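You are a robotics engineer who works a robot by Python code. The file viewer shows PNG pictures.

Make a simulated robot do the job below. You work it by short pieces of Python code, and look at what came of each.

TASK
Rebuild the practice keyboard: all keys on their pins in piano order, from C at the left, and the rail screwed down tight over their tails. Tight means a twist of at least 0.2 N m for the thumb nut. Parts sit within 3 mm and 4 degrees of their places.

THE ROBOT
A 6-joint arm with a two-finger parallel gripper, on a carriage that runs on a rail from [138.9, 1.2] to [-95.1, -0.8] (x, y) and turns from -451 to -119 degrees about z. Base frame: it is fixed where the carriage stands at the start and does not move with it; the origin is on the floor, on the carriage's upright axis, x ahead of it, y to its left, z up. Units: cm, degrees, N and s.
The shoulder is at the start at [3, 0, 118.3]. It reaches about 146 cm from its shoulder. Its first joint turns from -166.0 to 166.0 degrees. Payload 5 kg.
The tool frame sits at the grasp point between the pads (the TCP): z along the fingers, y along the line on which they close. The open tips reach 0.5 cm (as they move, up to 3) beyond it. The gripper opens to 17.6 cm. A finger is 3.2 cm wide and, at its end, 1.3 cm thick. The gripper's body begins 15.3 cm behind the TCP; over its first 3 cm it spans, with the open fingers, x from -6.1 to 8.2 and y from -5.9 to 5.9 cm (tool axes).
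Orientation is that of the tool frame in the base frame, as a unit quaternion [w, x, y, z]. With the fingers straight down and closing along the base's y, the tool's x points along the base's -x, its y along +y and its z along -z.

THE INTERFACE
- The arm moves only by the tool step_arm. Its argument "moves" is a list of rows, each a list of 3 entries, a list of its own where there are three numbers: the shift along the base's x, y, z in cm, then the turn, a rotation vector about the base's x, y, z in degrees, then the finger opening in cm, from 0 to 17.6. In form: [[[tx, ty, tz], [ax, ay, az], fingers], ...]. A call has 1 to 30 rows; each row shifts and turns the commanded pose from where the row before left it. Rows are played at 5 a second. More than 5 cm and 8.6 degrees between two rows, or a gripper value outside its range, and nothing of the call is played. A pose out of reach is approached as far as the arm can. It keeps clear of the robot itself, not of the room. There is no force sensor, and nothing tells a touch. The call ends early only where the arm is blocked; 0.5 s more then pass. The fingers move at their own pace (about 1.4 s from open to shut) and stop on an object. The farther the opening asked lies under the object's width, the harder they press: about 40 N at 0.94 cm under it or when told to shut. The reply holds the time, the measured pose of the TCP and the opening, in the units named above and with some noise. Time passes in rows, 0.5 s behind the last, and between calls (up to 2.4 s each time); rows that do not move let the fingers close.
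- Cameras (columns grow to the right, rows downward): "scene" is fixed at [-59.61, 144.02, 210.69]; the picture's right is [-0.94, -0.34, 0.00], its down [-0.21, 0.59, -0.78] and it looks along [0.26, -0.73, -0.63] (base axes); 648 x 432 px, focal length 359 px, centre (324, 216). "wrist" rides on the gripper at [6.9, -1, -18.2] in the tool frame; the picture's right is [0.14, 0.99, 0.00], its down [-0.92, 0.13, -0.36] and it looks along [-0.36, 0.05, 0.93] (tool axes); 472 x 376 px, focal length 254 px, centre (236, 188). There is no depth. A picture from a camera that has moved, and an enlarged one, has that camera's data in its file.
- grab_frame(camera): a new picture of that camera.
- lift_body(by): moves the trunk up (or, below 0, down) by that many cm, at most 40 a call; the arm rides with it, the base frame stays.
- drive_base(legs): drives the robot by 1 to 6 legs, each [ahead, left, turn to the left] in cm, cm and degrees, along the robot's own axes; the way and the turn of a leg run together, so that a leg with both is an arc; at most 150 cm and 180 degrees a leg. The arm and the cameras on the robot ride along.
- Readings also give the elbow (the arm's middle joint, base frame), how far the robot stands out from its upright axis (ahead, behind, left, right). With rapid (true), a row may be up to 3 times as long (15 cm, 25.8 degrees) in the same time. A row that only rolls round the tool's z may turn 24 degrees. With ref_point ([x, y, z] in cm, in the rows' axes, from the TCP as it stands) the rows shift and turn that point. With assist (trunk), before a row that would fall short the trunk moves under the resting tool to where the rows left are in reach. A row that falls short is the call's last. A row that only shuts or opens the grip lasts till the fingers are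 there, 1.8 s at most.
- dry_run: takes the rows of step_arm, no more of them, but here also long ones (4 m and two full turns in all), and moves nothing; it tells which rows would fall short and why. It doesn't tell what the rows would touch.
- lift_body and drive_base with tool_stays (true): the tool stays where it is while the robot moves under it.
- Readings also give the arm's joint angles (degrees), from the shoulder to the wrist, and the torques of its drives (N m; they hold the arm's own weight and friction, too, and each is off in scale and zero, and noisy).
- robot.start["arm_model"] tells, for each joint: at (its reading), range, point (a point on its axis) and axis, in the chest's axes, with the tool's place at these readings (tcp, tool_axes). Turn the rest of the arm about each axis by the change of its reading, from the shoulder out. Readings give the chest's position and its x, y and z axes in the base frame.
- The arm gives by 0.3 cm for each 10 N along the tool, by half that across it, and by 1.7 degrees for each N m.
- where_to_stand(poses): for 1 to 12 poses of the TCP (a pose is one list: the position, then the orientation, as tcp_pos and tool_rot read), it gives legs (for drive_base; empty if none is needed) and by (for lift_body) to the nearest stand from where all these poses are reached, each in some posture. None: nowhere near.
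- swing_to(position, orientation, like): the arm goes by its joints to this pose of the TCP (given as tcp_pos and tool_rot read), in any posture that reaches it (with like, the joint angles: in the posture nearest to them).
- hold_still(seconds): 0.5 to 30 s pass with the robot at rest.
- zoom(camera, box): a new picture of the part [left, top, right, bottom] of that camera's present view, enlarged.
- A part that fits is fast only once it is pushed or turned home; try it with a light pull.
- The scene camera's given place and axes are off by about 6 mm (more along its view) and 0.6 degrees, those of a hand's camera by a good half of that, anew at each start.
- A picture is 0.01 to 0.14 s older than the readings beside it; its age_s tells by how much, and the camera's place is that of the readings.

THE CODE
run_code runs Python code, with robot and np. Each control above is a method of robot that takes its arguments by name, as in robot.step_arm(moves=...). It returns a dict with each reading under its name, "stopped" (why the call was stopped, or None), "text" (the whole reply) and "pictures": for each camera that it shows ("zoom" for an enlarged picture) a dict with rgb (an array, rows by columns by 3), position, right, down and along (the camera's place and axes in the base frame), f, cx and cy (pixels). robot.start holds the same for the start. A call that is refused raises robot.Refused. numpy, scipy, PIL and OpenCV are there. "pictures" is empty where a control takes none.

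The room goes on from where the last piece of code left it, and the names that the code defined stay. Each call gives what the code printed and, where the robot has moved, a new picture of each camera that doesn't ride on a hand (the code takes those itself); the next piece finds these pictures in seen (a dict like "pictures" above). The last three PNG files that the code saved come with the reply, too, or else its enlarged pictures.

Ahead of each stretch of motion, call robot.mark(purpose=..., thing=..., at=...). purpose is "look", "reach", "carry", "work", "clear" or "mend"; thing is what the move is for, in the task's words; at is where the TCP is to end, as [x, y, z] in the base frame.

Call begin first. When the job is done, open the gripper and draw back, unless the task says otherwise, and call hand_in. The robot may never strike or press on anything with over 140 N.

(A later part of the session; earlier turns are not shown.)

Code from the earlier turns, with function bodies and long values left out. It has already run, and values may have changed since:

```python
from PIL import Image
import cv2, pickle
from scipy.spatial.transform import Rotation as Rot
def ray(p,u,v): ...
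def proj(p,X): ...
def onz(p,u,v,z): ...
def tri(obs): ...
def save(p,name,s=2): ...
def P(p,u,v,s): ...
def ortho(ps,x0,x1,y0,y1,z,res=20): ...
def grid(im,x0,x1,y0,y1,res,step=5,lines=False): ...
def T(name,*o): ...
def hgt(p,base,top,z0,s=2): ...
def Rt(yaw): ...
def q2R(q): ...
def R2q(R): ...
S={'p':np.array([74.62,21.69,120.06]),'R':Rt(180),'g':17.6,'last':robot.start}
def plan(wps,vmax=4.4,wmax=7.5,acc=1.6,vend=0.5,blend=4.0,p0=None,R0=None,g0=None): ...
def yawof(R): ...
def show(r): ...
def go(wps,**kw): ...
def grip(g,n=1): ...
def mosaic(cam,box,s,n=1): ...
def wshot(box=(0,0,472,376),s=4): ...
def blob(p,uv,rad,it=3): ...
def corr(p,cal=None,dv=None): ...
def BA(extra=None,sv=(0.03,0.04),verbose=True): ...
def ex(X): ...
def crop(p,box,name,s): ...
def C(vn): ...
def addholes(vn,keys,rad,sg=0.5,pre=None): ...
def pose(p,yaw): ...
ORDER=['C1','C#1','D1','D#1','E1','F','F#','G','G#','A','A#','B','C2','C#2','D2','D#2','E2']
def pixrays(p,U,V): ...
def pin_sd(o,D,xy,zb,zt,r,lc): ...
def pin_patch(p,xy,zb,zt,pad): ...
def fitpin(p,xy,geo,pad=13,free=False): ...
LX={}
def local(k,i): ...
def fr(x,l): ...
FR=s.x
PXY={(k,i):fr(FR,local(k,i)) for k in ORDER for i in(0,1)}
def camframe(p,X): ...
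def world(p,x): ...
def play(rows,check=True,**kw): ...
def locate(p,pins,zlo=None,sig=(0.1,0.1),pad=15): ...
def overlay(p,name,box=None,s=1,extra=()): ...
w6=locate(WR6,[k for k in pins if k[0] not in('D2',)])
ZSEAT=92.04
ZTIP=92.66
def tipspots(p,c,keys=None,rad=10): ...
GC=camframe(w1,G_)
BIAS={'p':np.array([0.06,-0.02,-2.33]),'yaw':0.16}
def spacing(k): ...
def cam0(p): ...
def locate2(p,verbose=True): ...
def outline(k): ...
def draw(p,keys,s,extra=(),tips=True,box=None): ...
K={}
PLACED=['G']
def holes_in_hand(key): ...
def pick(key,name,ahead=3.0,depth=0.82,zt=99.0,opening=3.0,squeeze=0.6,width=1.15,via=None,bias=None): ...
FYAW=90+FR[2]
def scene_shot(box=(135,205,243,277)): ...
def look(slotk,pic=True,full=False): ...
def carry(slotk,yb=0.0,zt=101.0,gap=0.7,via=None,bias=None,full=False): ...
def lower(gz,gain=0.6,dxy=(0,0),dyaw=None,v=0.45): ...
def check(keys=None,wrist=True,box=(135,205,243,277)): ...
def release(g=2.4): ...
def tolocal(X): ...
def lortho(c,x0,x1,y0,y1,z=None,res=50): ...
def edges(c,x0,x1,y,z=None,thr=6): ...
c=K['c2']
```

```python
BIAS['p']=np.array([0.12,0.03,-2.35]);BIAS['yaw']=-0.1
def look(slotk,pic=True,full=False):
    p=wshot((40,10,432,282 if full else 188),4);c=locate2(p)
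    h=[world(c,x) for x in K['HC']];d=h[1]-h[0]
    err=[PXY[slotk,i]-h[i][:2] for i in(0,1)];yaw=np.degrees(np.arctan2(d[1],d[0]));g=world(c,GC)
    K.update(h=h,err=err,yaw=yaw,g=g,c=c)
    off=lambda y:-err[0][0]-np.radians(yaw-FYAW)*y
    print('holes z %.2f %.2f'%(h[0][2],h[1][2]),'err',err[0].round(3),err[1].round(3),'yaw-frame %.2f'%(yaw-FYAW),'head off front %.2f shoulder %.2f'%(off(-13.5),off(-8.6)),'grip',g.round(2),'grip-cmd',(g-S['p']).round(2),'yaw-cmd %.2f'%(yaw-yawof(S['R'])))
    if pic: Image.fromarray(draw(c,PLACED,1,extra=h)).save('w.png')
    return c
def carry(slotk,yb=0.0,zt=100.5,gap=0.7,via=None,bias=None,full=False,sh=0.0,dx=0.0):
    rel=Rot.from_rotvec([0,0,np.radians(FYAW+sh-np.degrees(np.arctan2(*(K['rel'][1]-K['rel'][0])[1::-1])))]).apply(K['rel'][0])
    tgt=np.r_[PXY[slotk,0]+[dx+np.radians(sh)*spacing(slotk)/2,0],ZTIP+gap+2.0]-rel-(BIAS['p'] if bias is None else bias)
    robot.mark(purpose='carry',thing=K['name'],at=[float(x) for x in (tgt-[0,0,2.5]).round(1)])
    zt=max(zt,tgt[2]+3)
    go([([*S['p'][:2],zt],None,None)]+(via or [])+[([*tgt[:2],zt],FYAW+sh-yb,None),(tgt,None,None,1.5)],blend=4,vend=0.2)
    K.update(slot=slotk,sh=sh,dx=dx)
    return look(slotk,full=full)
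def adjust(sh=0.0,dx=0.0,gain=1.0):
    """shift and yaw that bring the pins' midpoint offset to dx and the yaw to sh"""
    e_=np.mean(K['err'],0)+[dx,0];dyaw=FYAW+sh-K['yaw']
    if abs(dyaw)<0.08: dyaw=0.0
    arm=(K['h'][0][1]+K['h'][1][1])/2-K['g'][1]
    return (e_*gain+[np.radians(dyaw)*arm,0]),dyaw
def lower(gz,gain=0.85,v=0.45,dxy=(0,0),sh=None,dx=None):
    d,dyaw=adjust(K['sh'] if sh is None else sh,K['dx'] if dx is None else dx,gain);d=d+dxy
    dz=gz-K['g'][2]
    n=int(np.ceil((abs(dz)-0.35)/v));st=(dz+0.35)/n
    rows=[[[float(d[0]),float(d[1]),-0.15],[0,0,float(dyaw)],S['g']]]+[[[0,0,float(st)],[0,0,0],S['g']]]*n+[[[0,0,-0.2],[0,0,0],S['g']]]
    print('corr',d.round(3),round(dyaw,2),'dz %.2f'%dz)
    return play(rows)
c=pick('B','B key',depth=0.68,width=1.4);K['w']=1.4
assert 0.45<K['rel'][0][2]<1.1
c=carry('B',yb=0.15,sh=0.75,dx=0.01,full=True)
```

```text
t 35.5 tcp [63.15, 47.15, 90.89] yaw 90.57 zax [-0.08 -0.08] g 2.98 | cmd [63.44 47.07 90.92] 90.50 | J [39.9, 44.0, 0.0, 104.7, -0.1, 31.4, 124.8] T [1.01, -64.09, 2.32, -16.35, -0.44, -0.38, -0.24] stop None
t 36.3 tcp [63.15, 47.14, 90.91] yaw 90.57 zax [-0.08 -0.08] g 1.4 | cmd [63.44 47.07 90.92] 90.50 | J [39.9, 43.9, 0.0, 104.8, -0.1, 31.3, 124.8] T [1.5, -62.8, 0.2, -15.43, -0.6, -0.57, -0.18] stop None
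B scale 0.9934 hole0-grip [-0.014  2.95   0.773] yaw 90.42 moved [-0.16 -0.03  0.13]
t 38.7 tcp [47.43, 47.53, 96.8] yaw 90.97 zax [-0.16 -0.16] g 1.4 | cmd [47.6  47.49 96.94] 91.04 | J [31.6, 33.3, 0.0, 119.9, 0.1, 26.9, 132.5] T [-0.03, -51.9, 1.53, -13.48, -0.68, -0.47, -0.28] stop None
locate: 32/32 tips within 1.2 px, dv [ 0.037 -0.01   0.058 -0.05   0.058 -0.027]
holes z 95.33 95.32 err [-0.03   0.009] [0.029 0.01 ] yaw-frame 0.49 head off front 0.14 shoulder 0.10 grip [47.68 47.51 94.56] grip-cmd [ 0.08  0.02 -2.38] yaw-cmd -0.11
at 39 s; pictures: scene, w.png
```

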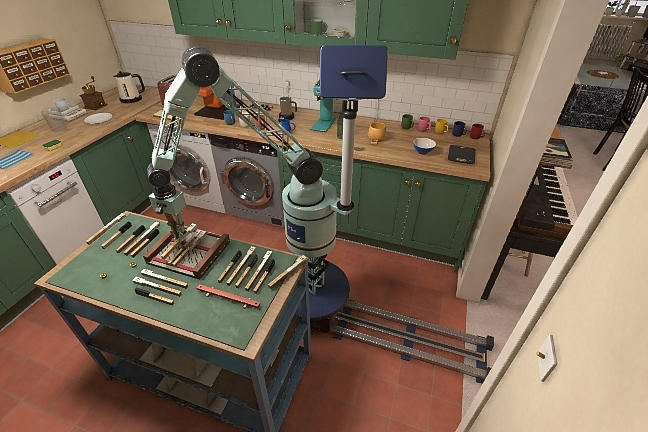

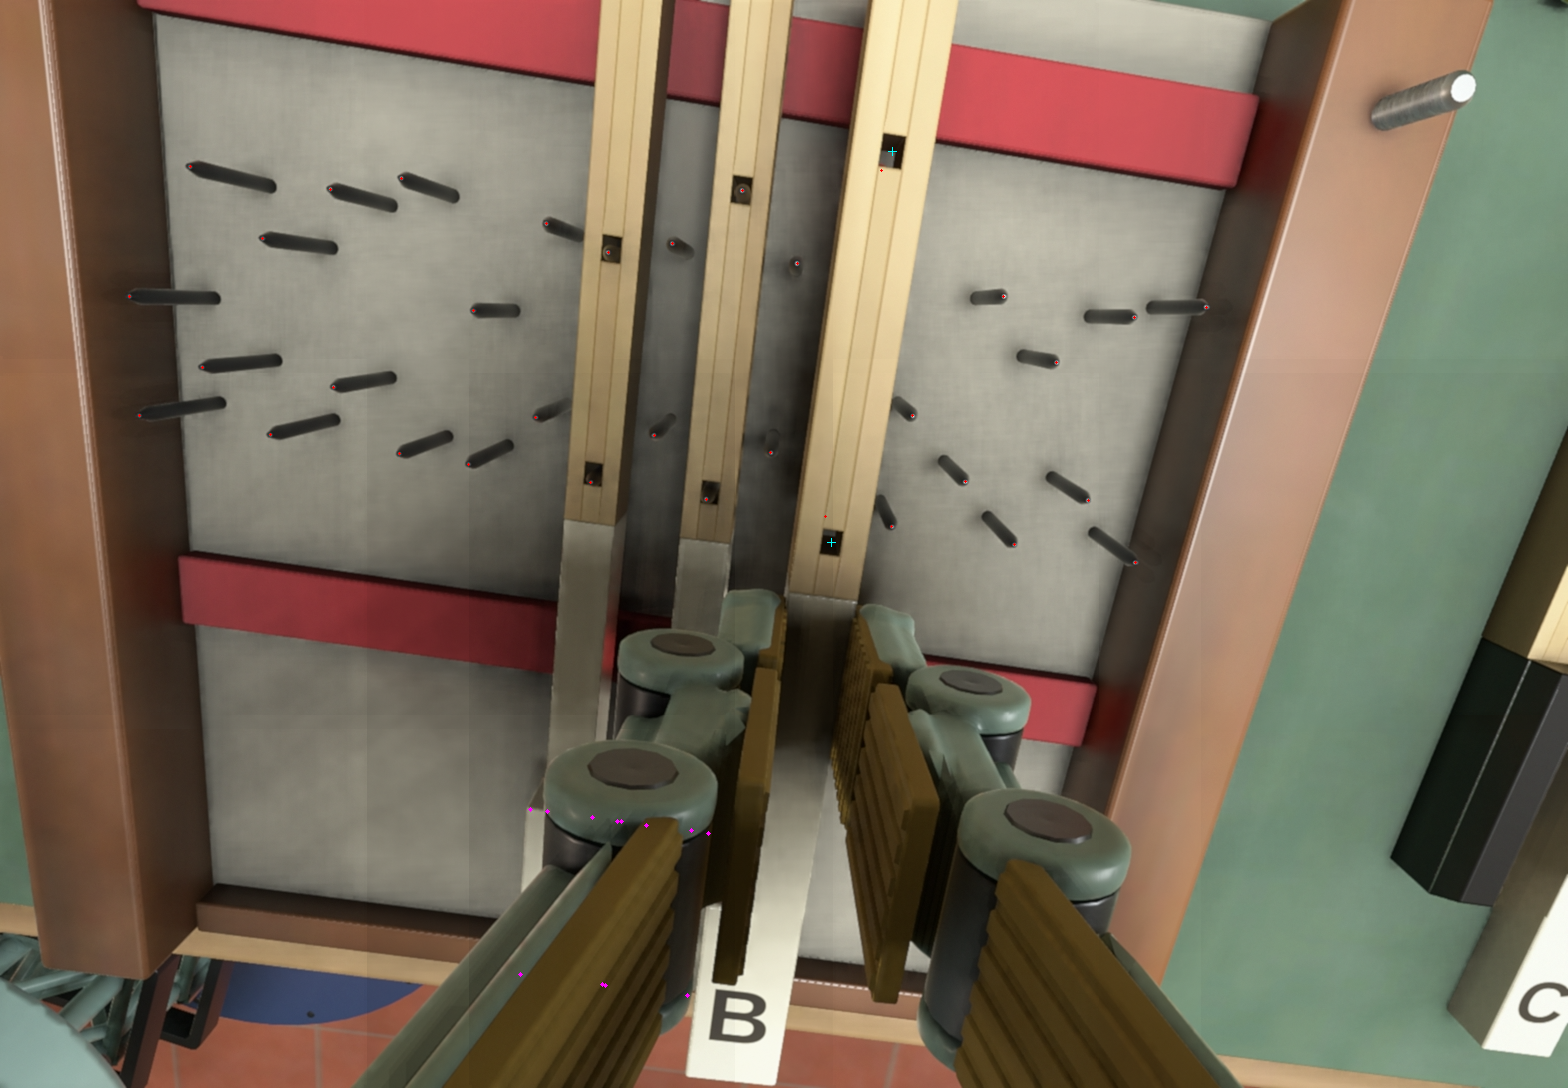

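```python
print(edges(c,13,17.5,-12.9,z=95.33))
lower(92.2,sh=0.85,dx=0.02)
c=look('B',full=True);print(edges(c,13,17.5,-12.9,z=K['h'][0][2]))
```

```text
[(13.43, 16), (14.3, 42), (16.54, -67)]
corr [0.057 0.008] 0.36 dz -2.36
t 40.4 tcp [47.49, 47.55, 94.56] yaw 91.46 zax [-0.08  0.08] g 1.4 | cmd [47.66 47.5  94.58] 91.41 | J [31.7, 35.1, 0.0, 120.4, 0.3, 24.4, 131.9] T [0.14, -50.76, 0.95, -14.52, -0.7, -0.48, -0.47] stop None
locate: 33/34 tips within 1.2 px, dv [ 0.028  0.015  0.079 -0.006  0.074  0.008]
holes z 93.14 93.15 err [-0.056 -0.03 ] [ 0.044 -0.029] yaw-frame 0.83 head off front 0.25 shoulder 0.18 grip [47.73 47.55 92.36] grip-cmd [ 0.07  0.05 -2.22] yaw-cmd -0.13
[(13.51, 31), (14.41, 34), (16.62, -43)]
at 40 s; pictures: scene, w.png
```

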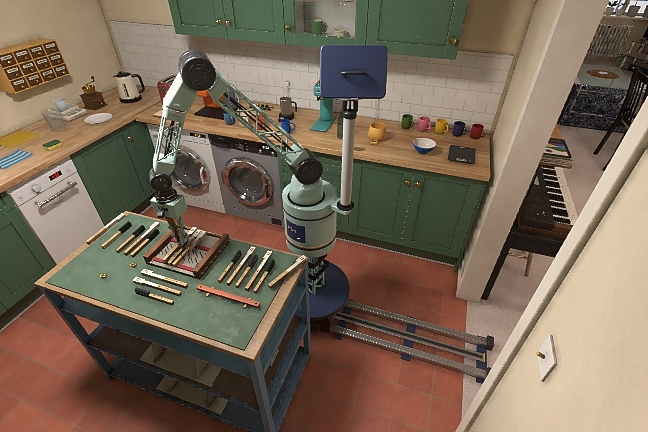

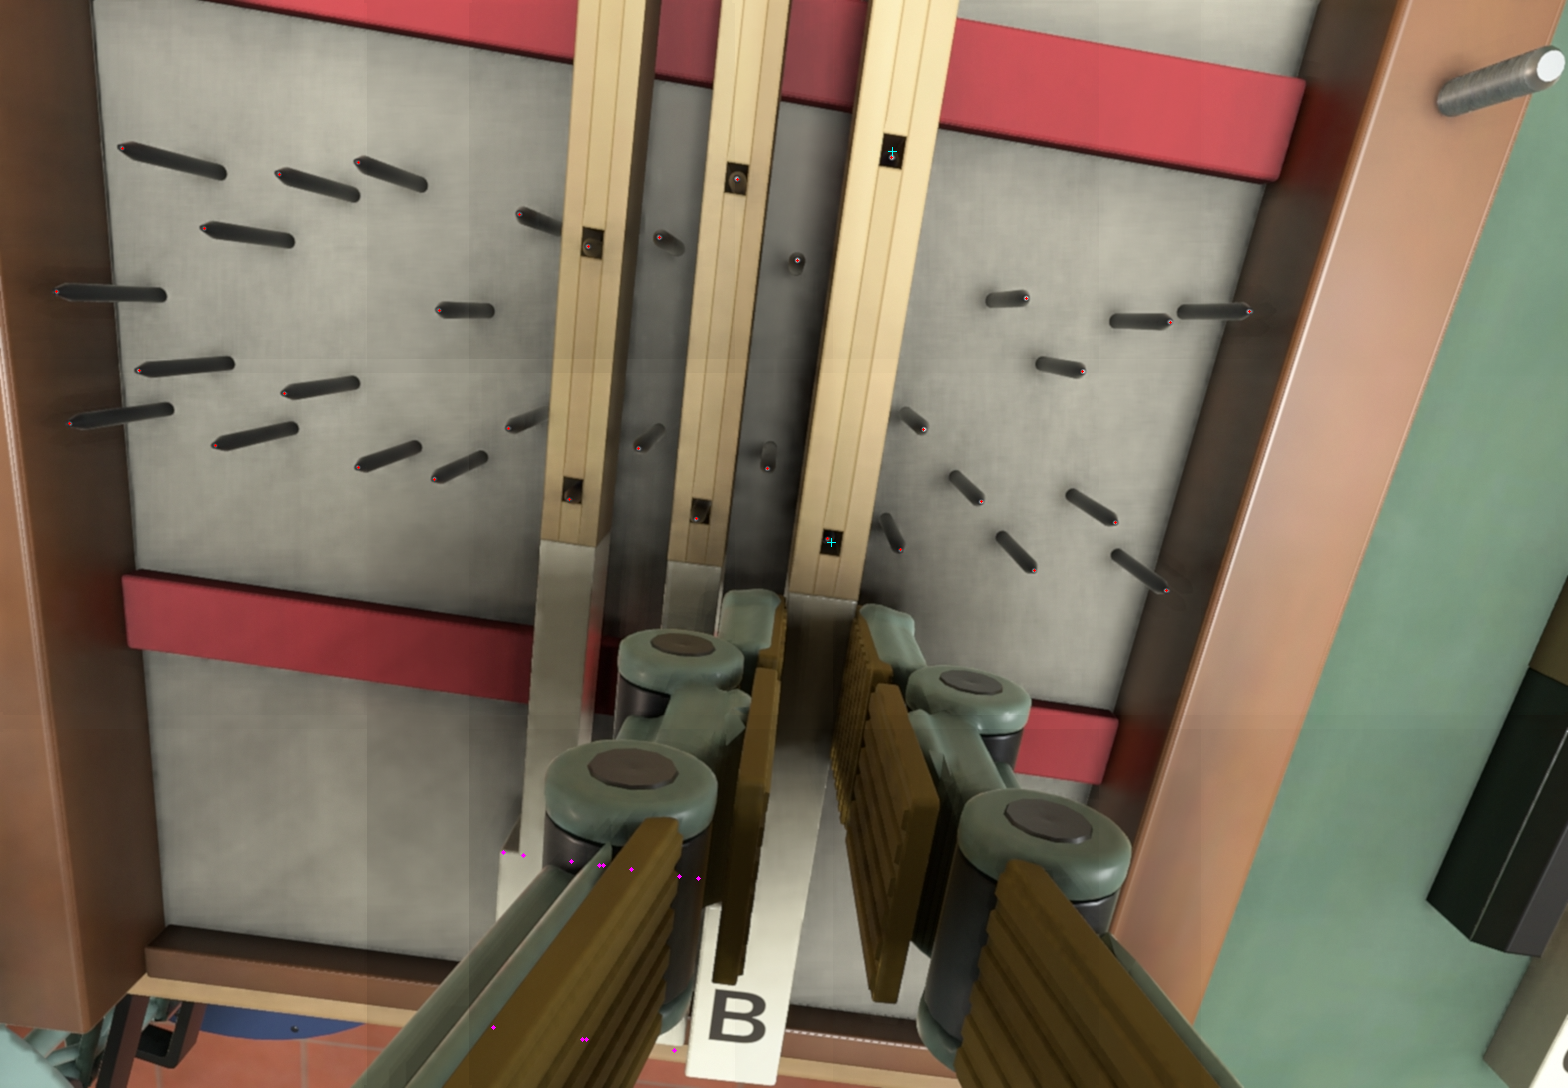

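```python
def straighten(sh=0.0,dx=0.0,dz=-0.12,extra=0.1):
    d,dyaw=adjust(sh,dx);dyaw+=np.sign(dyaw)*extra
    print('straighten',d.round(3),round(dyaw,2))
    play([[[float(d[0]/2),float(d[1]/2),dz/2],[0,0,float(dyaw/2)],S['g']]]*2)
def release(g=None,w=None):
    w=w or K['w']
    robot.mark(purpose='clear',thing=K['name'],at=[float(x) for x in (S['p']+[0,0,4]).round(1)])
    z=[0,0,0]
    play([[z,z,w-0.22],[z,z,w+0.12]]+([[z,z,g]] if g else []))
    if K['slot'] not in PLACED: PLACED.append(K['slot'])
straighten()
c=look('B',pic=False)
release();check()
for y in(-13.0,-9.2,2,8): print(y,edges(K['c2'],11,17.5,y))
```

```text
straighten [-0.099 -0.029] -0.93
t 41.0 tcp [47.43, 47.43, 94.45] yaw 90.81 zax [ 0.08 -0.4 ] g 1.4 | cmd [47.56 47.47 94.46] 90.47 | J [31.3, 35.2, 0.0, 120.5, -1.1, 24.5, 134.3] T [-0.49, -50.65, 1.03, -14.07, -0.57, -0.13, -0.59] stop None
locate: 34/34 tips within 1.2 px, dv [-0.018  0.094  0.065 -0.061  0.056  0.054]
holes z 92.98 92.94 err [ 0.042 -0.016] [ 0.055 -0.016] yaw-frame 0.11 head off front -0.02 shoulder -0.03 grip [47.6  47.53 92.23] grip-cmd [ 0.04  0.06 -2.23] yaw-cmd 0.08
t 42.4 tcp [47.41, 47.42, 94.42] yaw 90.65 zax [0. 0.] g 1.48 | cmd [47.56 47.47 94.46] 90.47 | J [31.4, 35.2, 0.0, 120.6, -0.2, 24.2, 133.4] T [-0.45, -51.57, 0.79, -12.58, -0.73, -0.55, -0.17] stop None
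locate: 32/32 tips within 1.2 px, dv [-0.051  0.094  0.078 -0.032  0.017  0.08 ]
grip [47.57 47.54 92.21] grip-cmd [ 0.02  0.07 -2.25]
-13.0 [(13.2, 21), (13.29, 13), (13.39, 14), (13.96, -66), (14.16, 46), (16.41, -65)]
-9.2 [(11.12, -6), (13.09, -10), (13.88, 12), (13.96, -16), (14.14, 48), (14.29, -71), (15.03, 78), (16.39, -35)]
2 [(11.03, -15), (11.1, -6), (11.28, 13), (12.39, 52), (12.75, -16), (12.79, 12), (13.16, -16), (13.22, 11), (13.55, -48), (13.61, 15), (14.98, 56), (15.46, -17), (15.53, 15), (15.88, -13), (15.95, 18), (16.39, -35)]
8 [(11.04, -70), (11.12, -6), (11.3, 24), (12.41, 74), (12.78, -19), (12.81, 16), (13.2, -24), (13.23, 14), (13.57, -75), (13.62, 18), (14.97, 80), (15.46, -19), (15.52, 16), (15.88, -18), (15.93, 17), (16.39, -58)]
at 42 s; pictures: scene, s.png, w.png
```

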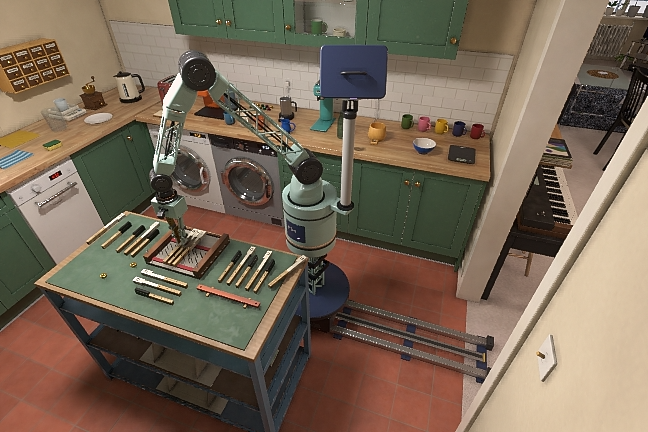

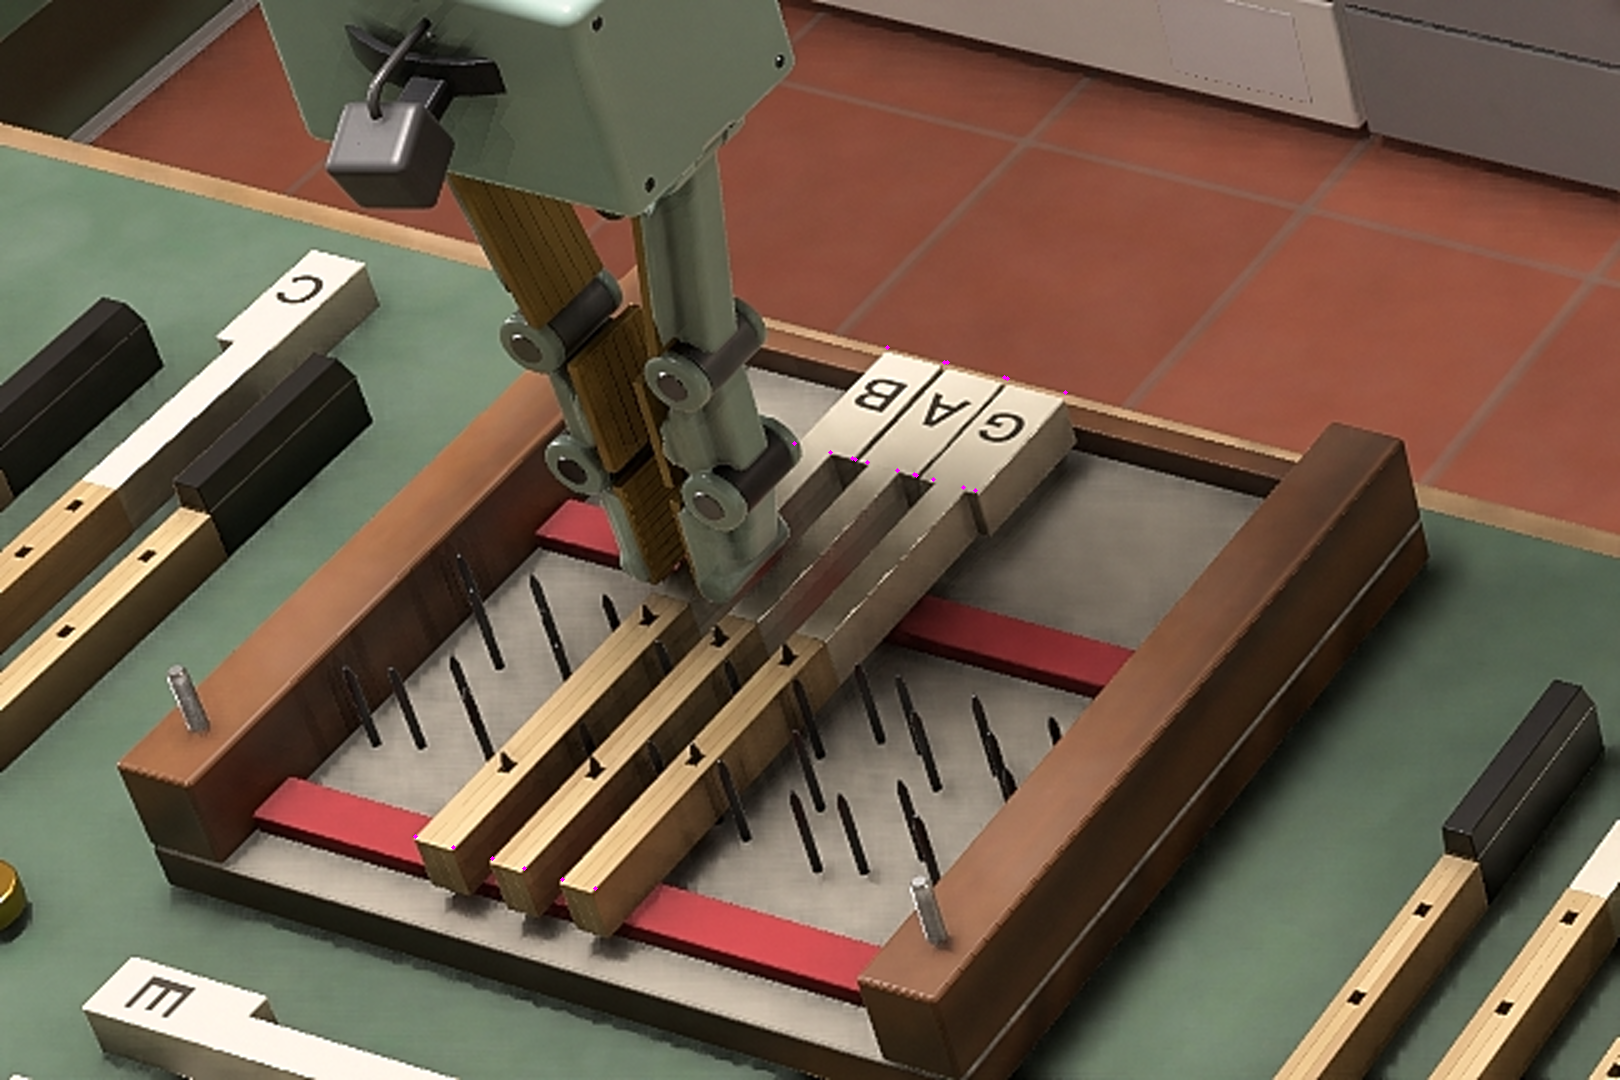

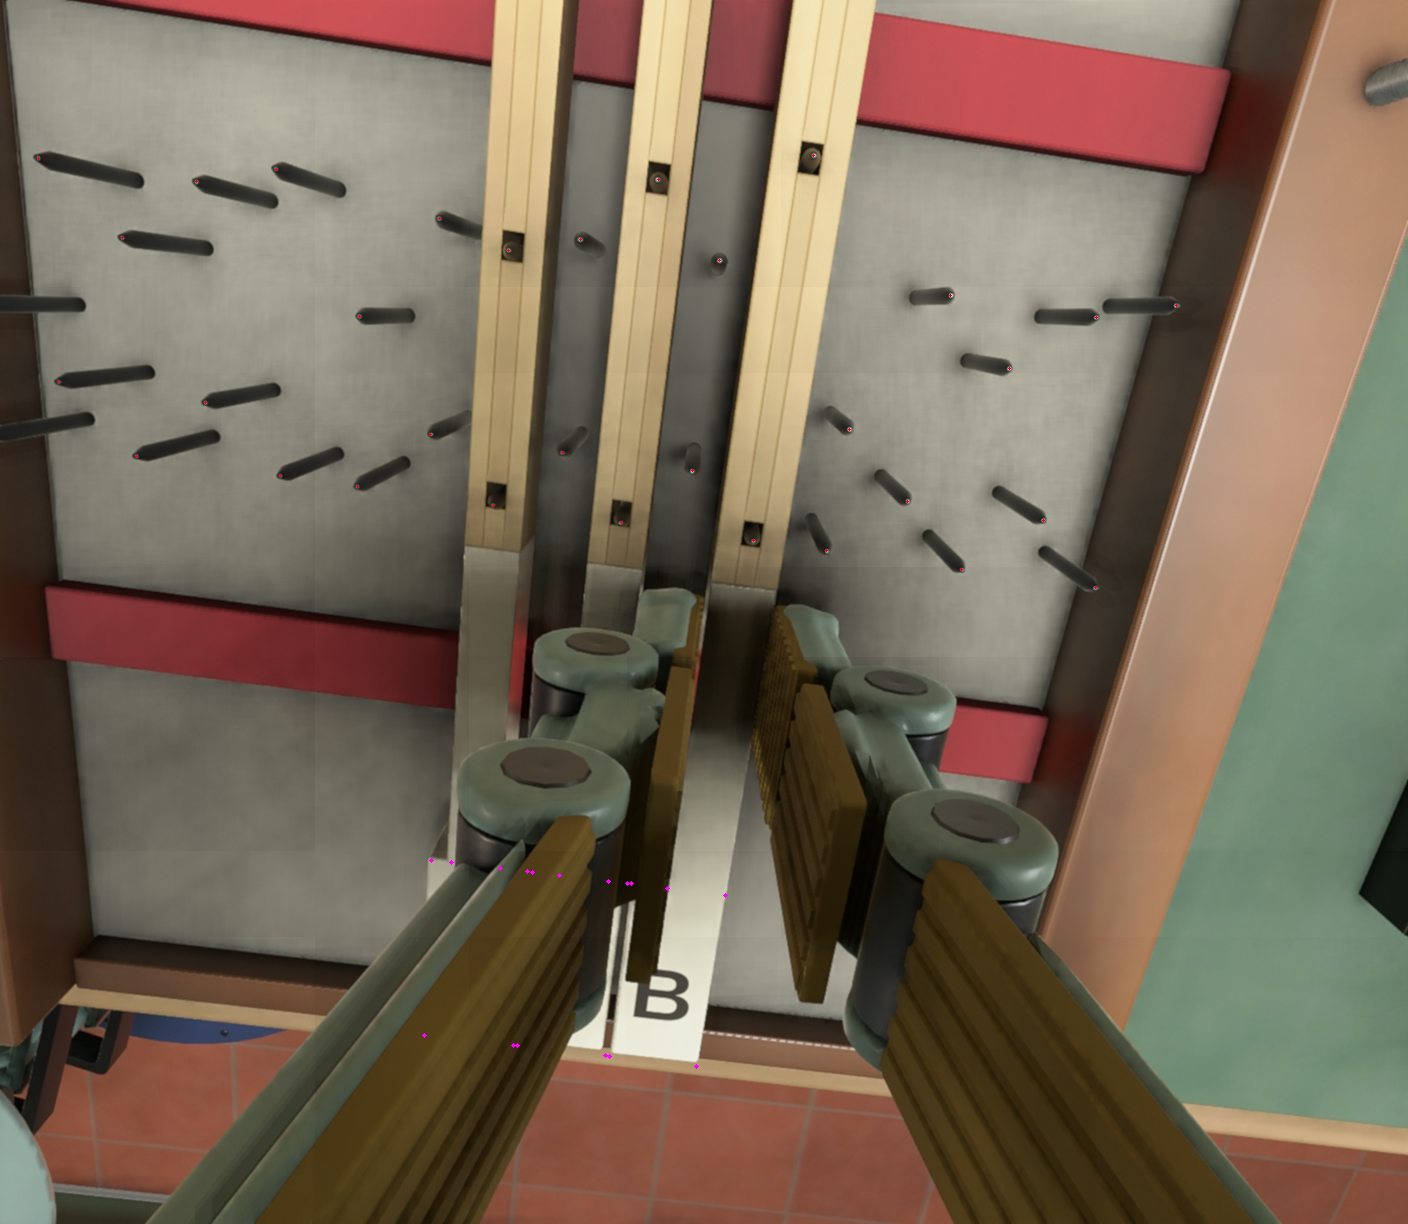

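```python
def lower(gz=92.1,gain=0.85,v=0.4,dxy=(0,0),sh=None,dx=None,end_sh=0.0,end_dx=0.0):
    sh=K['sh'] if sh is None else sh;dx=K['dx'] if dx is None else dx
    d,dyaw=adjust(sh,dx,gain);d=d+dxy
    ztop=(K['h'][0][2]+K['h'][1][2])/2;dz=gz-K['g'][2]
    dz1=max(dz,93.6-ztop);dz2=dz-dz1       # until the head is 4 mm below its neighbours' tops
    n=int(np.ceil((abs(dz1)-0.25)/v));st=(dz1+0.25)/n;g=S['g']
    rows=[[[float(d[0]/2),float(d[1]/2),z],[0,0,float(dyaw/2)],g] for z in(-0.08,-0.17)]+[[[0,0,float(st)],[0,0,0],g]]*n
    y2=end_sh-sh;arm=(K['h'][0][1]+K['h'][1][1])/2-K['g'][1];x2=np.radians(y2)*arm+end_dx-dx
    if abs(dz2)>0.01 or abs(y2)>0.01:
        rows+=[[[float(x2*f),0,float(dz2*f)],[0,0,float(y2*f)],g] for f in(0.45,0.35,0.2)]
    print('corr',d.round(3),round(dyaw,2),'dz %.2f'%dz)
    return play(rows)
def fetch(key,name,slotk,w,depth=0.68,pk={},**kw):
    pick(key,name,depth=depth,width=w,**pk);K['w']=w
    assert 0.4<K['rel'][0][2]<1.15 and abs(S['last']['gripper_width']-w)<0.15
    return carry(slotk,**kw)
BIAS['p']=np.array([0.06,0.04,-2.36])
c=fetch('C2','upper C key','C2',1.38,yb=-0.05,sh=0.35,dx=0.01,full=True);print(edges(c,15,20,-12.9,z=K['h'][0][2]))
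```

```text
t 45.3 tcp [71.24, 47.18, 90.91] yaw 90.81 zax [-0.32 -0.  ] g 2.99 | cmd [71.44 47.12 90.93] 90.53 | J [43.1, 47.7, 0.0, 94.7, 0.0, 37.8, 121.5] T [-0.44, -67.79, 0.46, -18.13, -0.5, -0.65, -0.35] stop None
t 46.0 tcp [71.21, 47.19, 90.95] yaw 90.81 zax [-0.24  0.08] g 1.41 | cmd [71.44 47.12 90.93] 90.53 | J [43.1, 47.6, 0.0, 94.7, 0.1, 37.8, 121.4] T [1.42, -67.94, 0.88, -17.03, -0.65, -0.46, -0.38] stop None
C2 scale 0.9974 hole0-grip [-0.034  2.932  0.644] yaw 90.54 moved [-0.09 -0.02  0.05]
t 48.7 tcp [48.89, 47.5, 96.86] yaw 91.13 zax [-0.16 -0.33] g 1.41 | cmd [49.11 47.51 97.08] 90.84 | J [32.4, 33.9, 0.0, 118.4, -0.4, 28.0, 132.1] T [0.21, -52.45, 1.4, -15.8, -0.59, -0.35, -0.35] stop None
locate: 33/33 tips within 1.2 px, dv [ 0.096  0.032  0.112 -0.012  0.018  0.119]
holes z 95.31 95.29 err [-0.026  0.004] [0.001 0.004] yaw-frame 0.65 head off front 0.18 shoulder 0.12 grip [49.19 47.54 94.69] grip-cmd [ 0.09  0.03 -2.39] yaw-cmd 0.25
[(16.68, 38), (18.93, -64)]
at 49 s; pictures: scene, w.png
```

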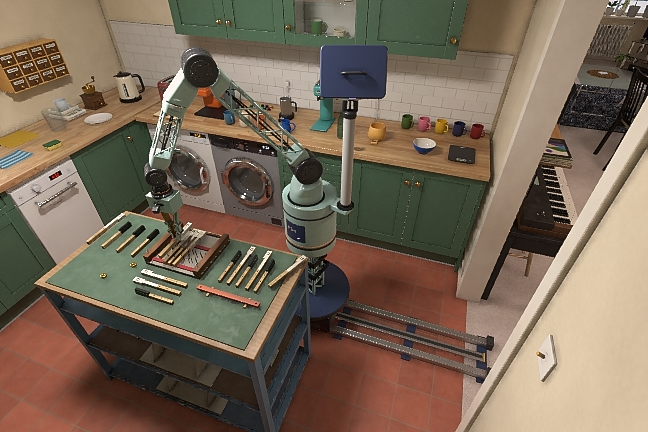

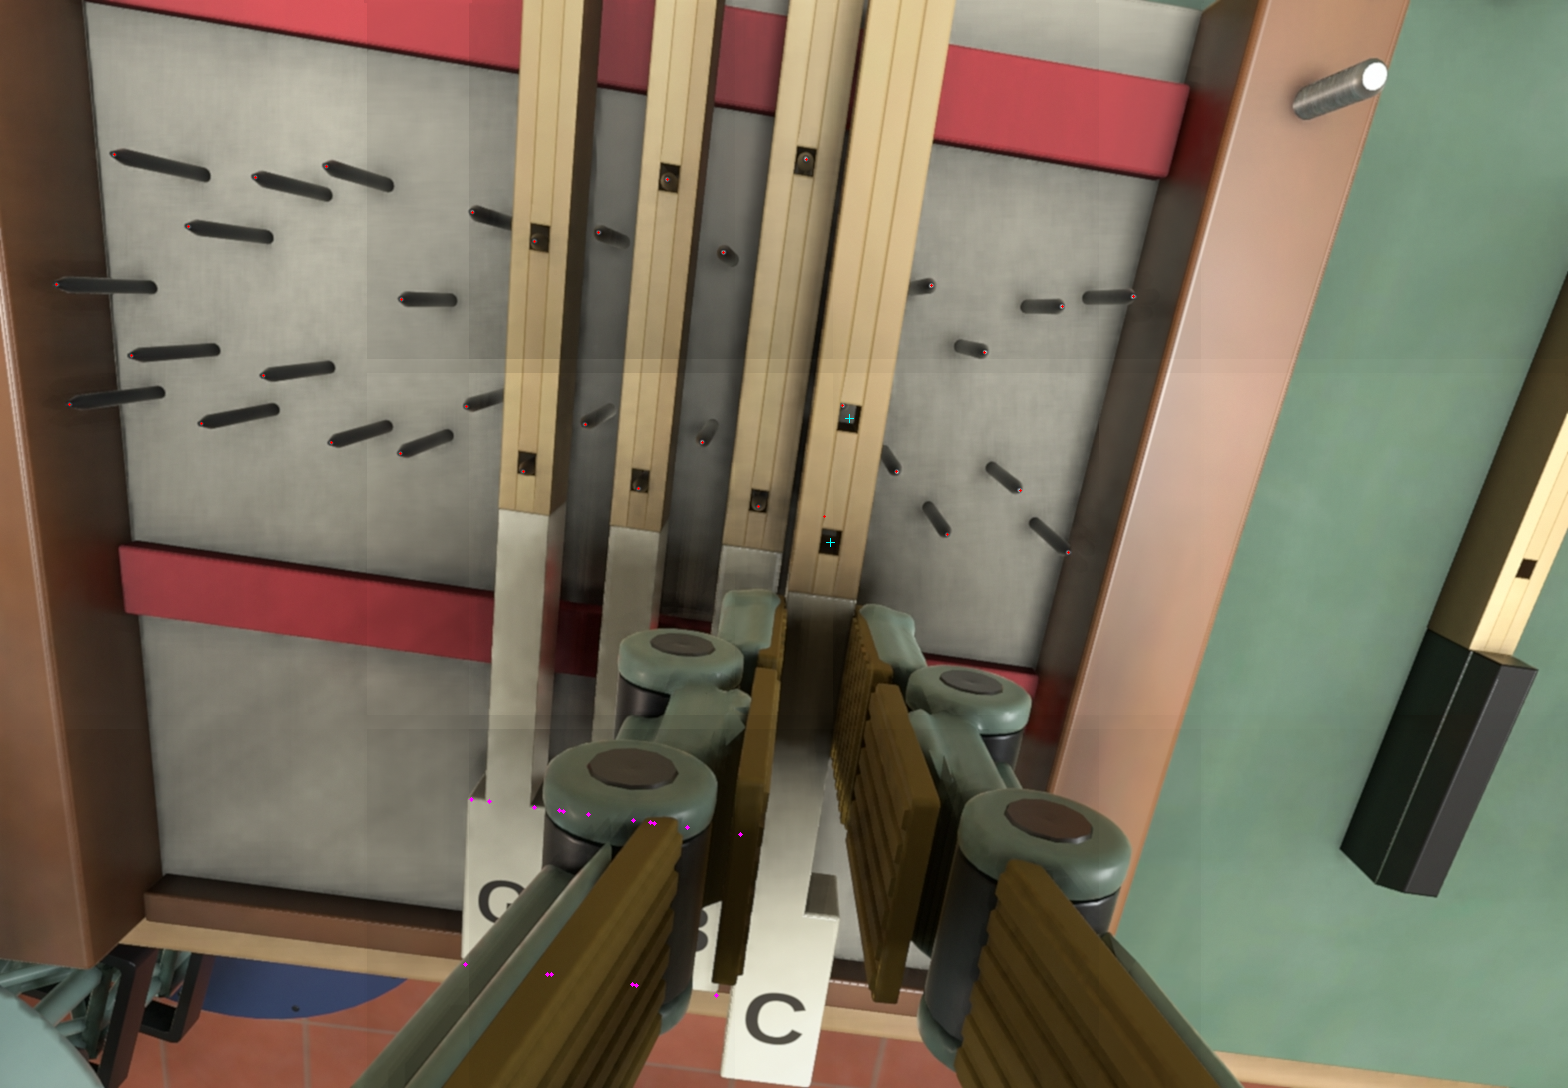

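```python
lower(sh=0.05,dx=0.04,end_sh=0.0,end_dx=0.0)
c=look('C2',full=True);print(edges(c,15,20,-12.9,z=K['h'][0][2]))
```

```text
corr [-0.02   0.003] -0.6 dz -2.59
t 50.7 tcp [48.83, 47.53, 94.5] yaw 90.49 zax [ 0.08 -0.08] g 1.41 | cmd [49.04 47.51 94.49] 90.19 | J [32.4, 35.7, 0.0, 119.1, -0.2, 25.2, 132.6] T [-1.65, -51.86, 1.83, -12.19, -0.43, 0.13, -0.22] stop None
locate: 32/32 tips within 1.2 px, dv [ 0.025 -0.019  0.073 -0.147  0.143 -0.016]
holes z 92.87 92.87 err [0.058 0.041] [0.06  0.041] yaw-frame 0.04 head off front -0.05 shoulder -0.05 grip [49.08 47.5  92.24] grip-cmd [ 0.03 -0.01 -2.25] yaw-cmd 0.29
[(16.32, -9), (16.48, 31), (16.75, 8), (18.7, -41)]
at 51 s; pictures: scene, w.png
```

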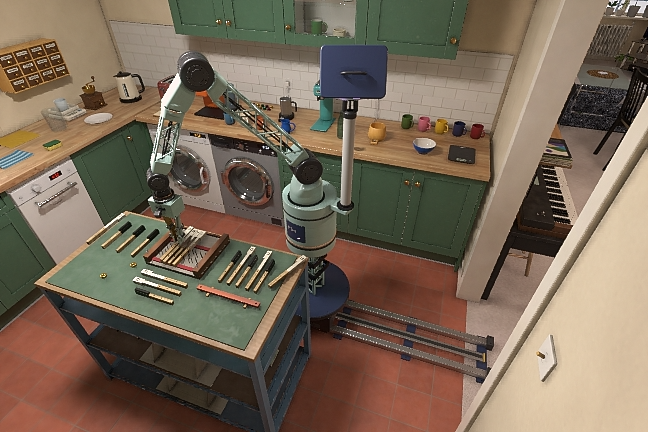

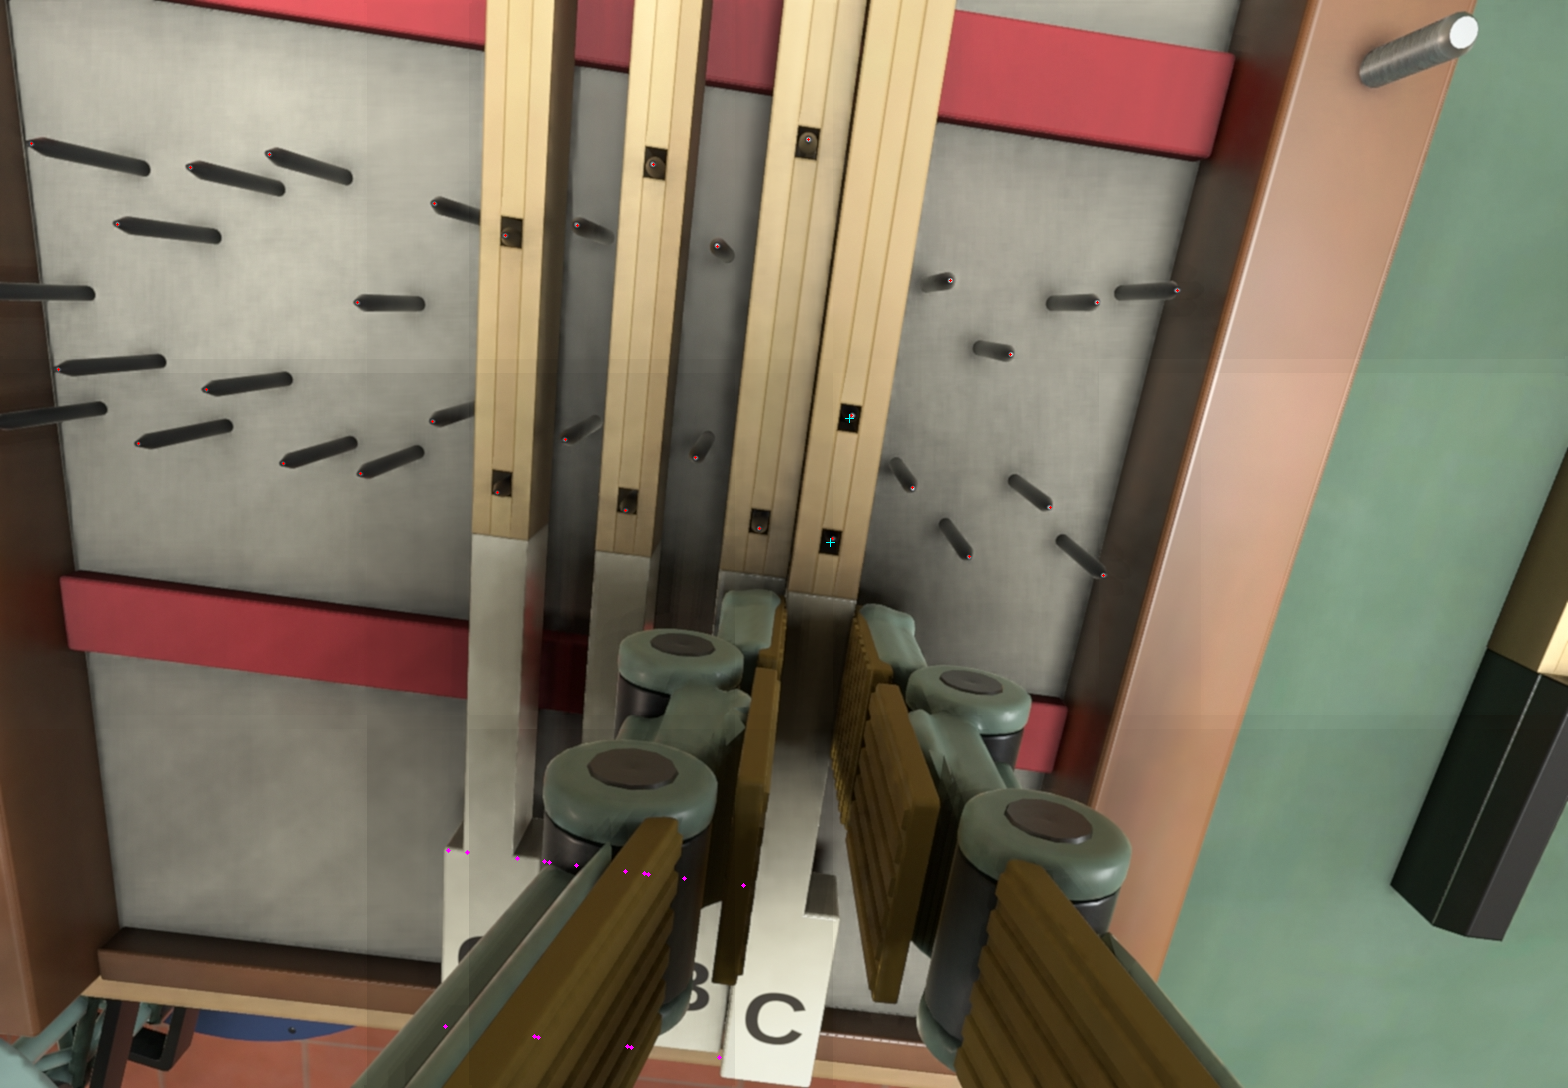

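```python
release();check()
for y in(-13.0,-9.2,2,8): print(y,edges(K['c2'],14,20,y,thr=20))
```

```text
t 51.7 tcp [48.82, 47.43, 94.55] yaw 90.32 zax [0.16 0.  ] g 1.48 | cmd [49.04 47.51 94.49] 90.19 | J [32.3, 35.6, 0.0, 119.4, -0.2, 24.9, 132.7] T [1.22, -52.03, 0.93, -12.95, -0.39, -0.1, -0.3] stop None
locate: 30/30 tips within 1.2 px, dv [-0.009  0.043  0.018 -0.068  0.011  0.043]
grip [49.   47.48 92.25] grip-cmd [-0.05 -0.03 -2.24]
-13.0 [(16.32, -45), (16.38, 37), (18.59, -65)]
-9.2 [(15.7, -58), (16.43, 83), (18.62, -35), (19.3, -26)]
2 [(14.99, 50), (16.41, -66), (16.48, 52), (17.88, -26)]
8 [(15.03, 76), (16.45, -95), (16.54, 77), (17.5, 21), (17.95, -50)]
at 52 s; pictures: scene, s.png, w.png
```

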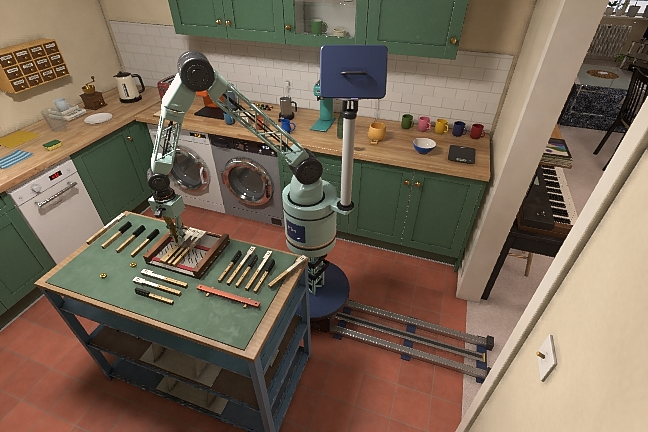

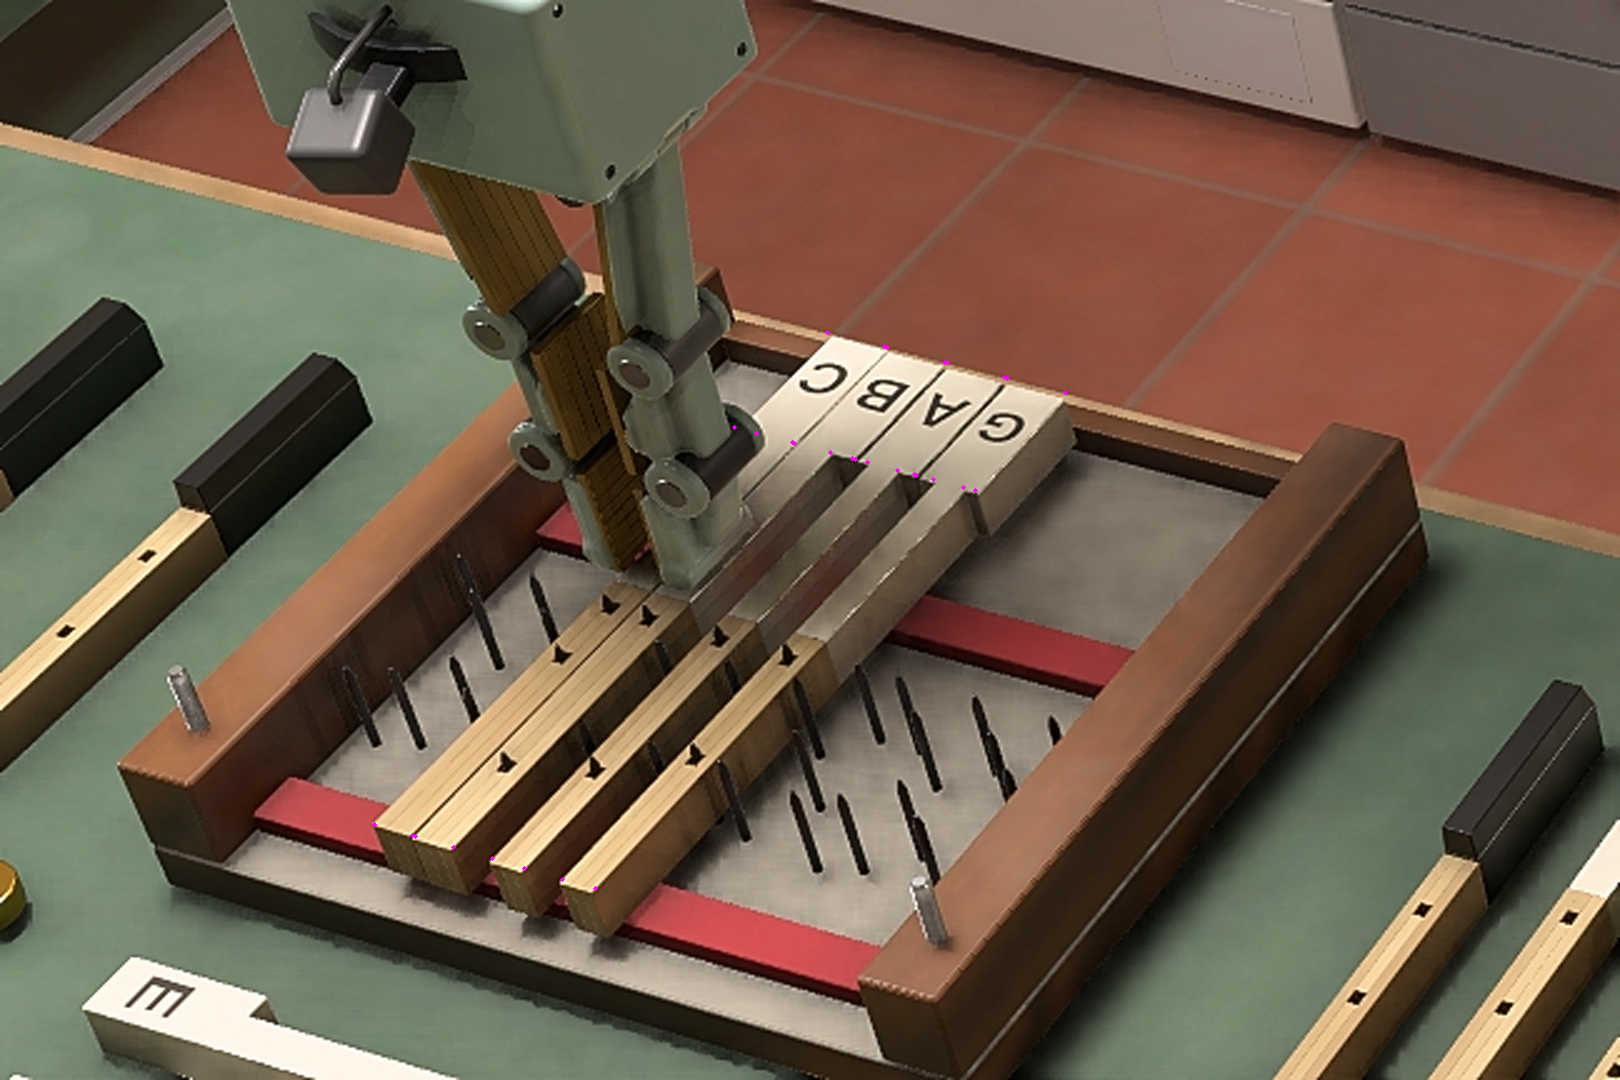

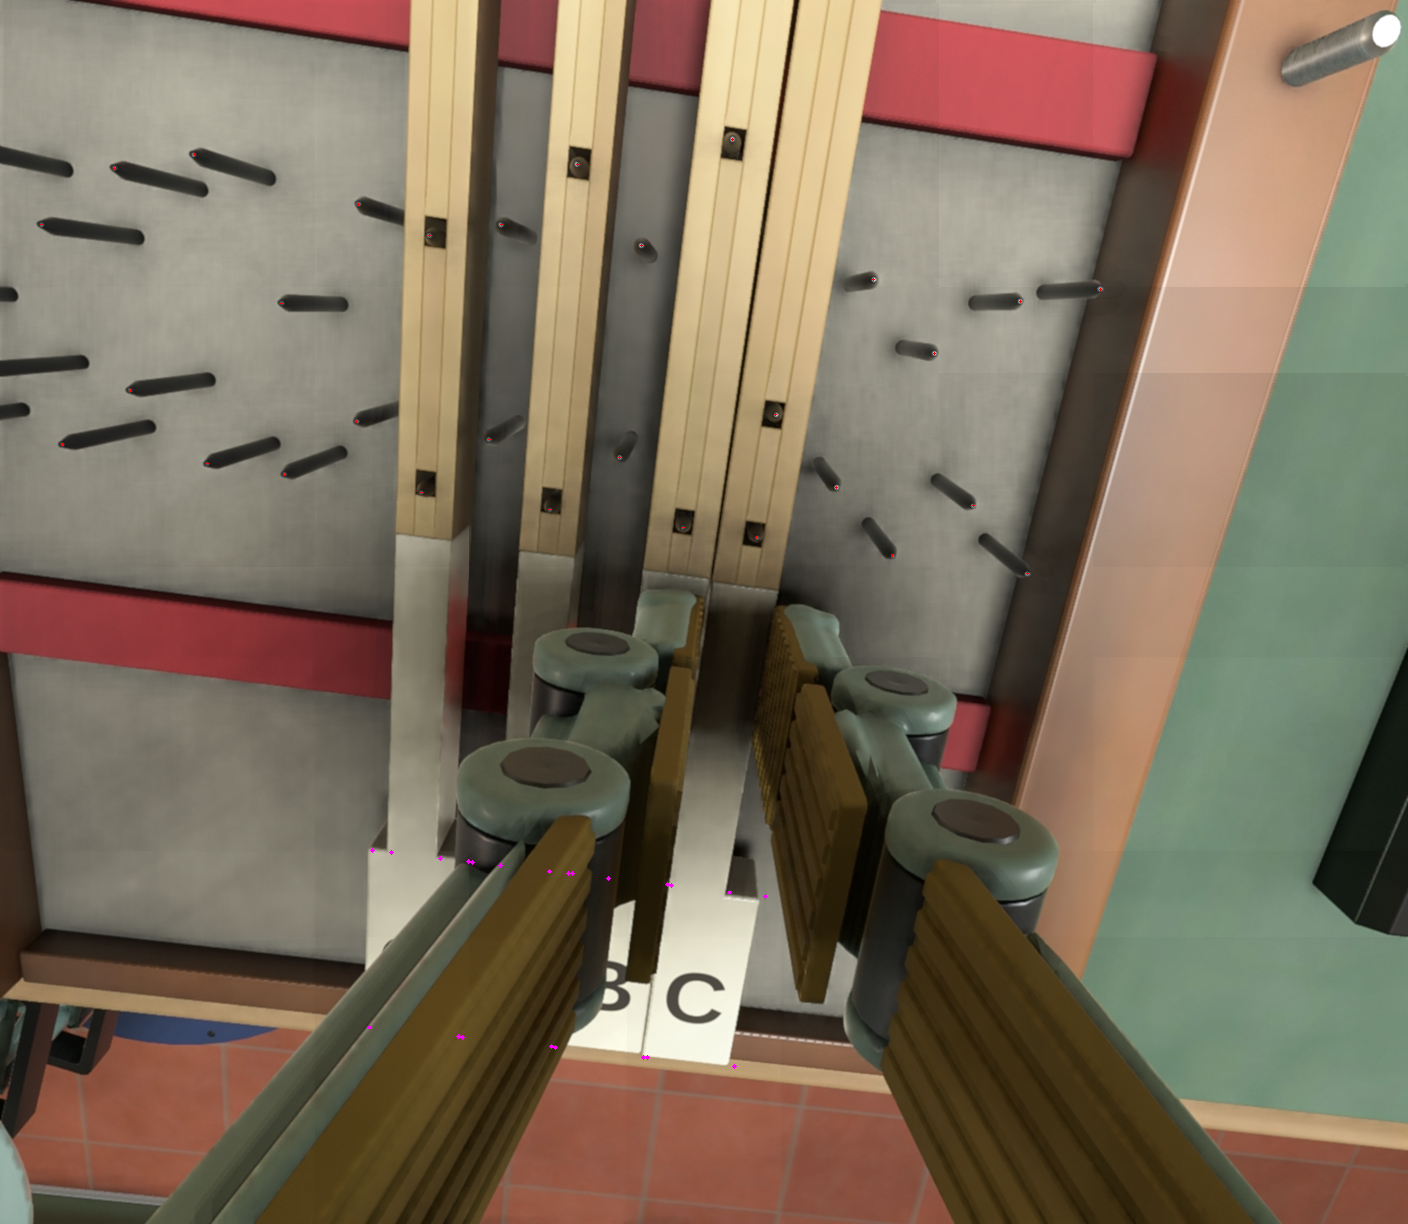

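```python
c=fetch('D2','upper D key','D2',1.38,yb=0.0,sh=0.1,dx=0.0,full=True,pk=dict(zt=99.5));print(edges(c,17,22,-12.9,z=K['h'][0][2]))
```

```text
t 56.0 tcp [44.88, 71.67, 90.92] yaw -179.31 zax [0.23 0.12] g 2.91 | cmd [44.82 71.79 90.93] -179.44 | J [17.8, 46.7, 0.0, 97.3, -0.2, 35.9, 57.0] T [1.65, -65.33, 0.78, -16.15, -0.54, -0.65, -0.65] stop None
t 56.7 tcp [44.88, 71.67, 90.93] yaw -179.31 zax [0.23 0.12] g 1.35 | cmd [44.82 71.79 90.93] -179.44 | J [17.8, 46.7, 0.0, 97.3, -0.1, 35.9, 56.9] T [1.39, -66.4, 0.3, -18.27, -0.54, -0.53, -0.13] stop None
D2 scale 0.9998 hole0-grip [-3.12  -0.055  0.632] yaw 179.94 moved [ 0.05 -0.15  0.  ]
t 60.8 tcp [51.95, 47.4, 97.04] yaw 90.65 zax [0.08 0.08] g 1.35 | cmd [51.92 47.34 97.09] 90.54 | J [34.2, 34.7, 0.0, 115.9, 0.0, 29.3, 130.4] T [0.95, -52.27, 1.16, -14.57, -0.45, -0.46, -0.65] stop None
locate: 26/26 tips within 1.2 px, dv [-0.065 -0.018  0.079 -0.038 -0.018 -0.001]
holes z 95.46 95.47 err [-0.107 -0.005] [-0.13  -0.005] yaw-frame -0.34 head off front 0.03 shoulder 0.06 grip [52.06 47.39 94.81] grip-cmd [ 0.14  0.05 -2.27] yaw-cmd -0.44
[(17.82, 17), (19.04, 34), (21.27, -65)]
at 61 s; pictures: scene, w.png
```

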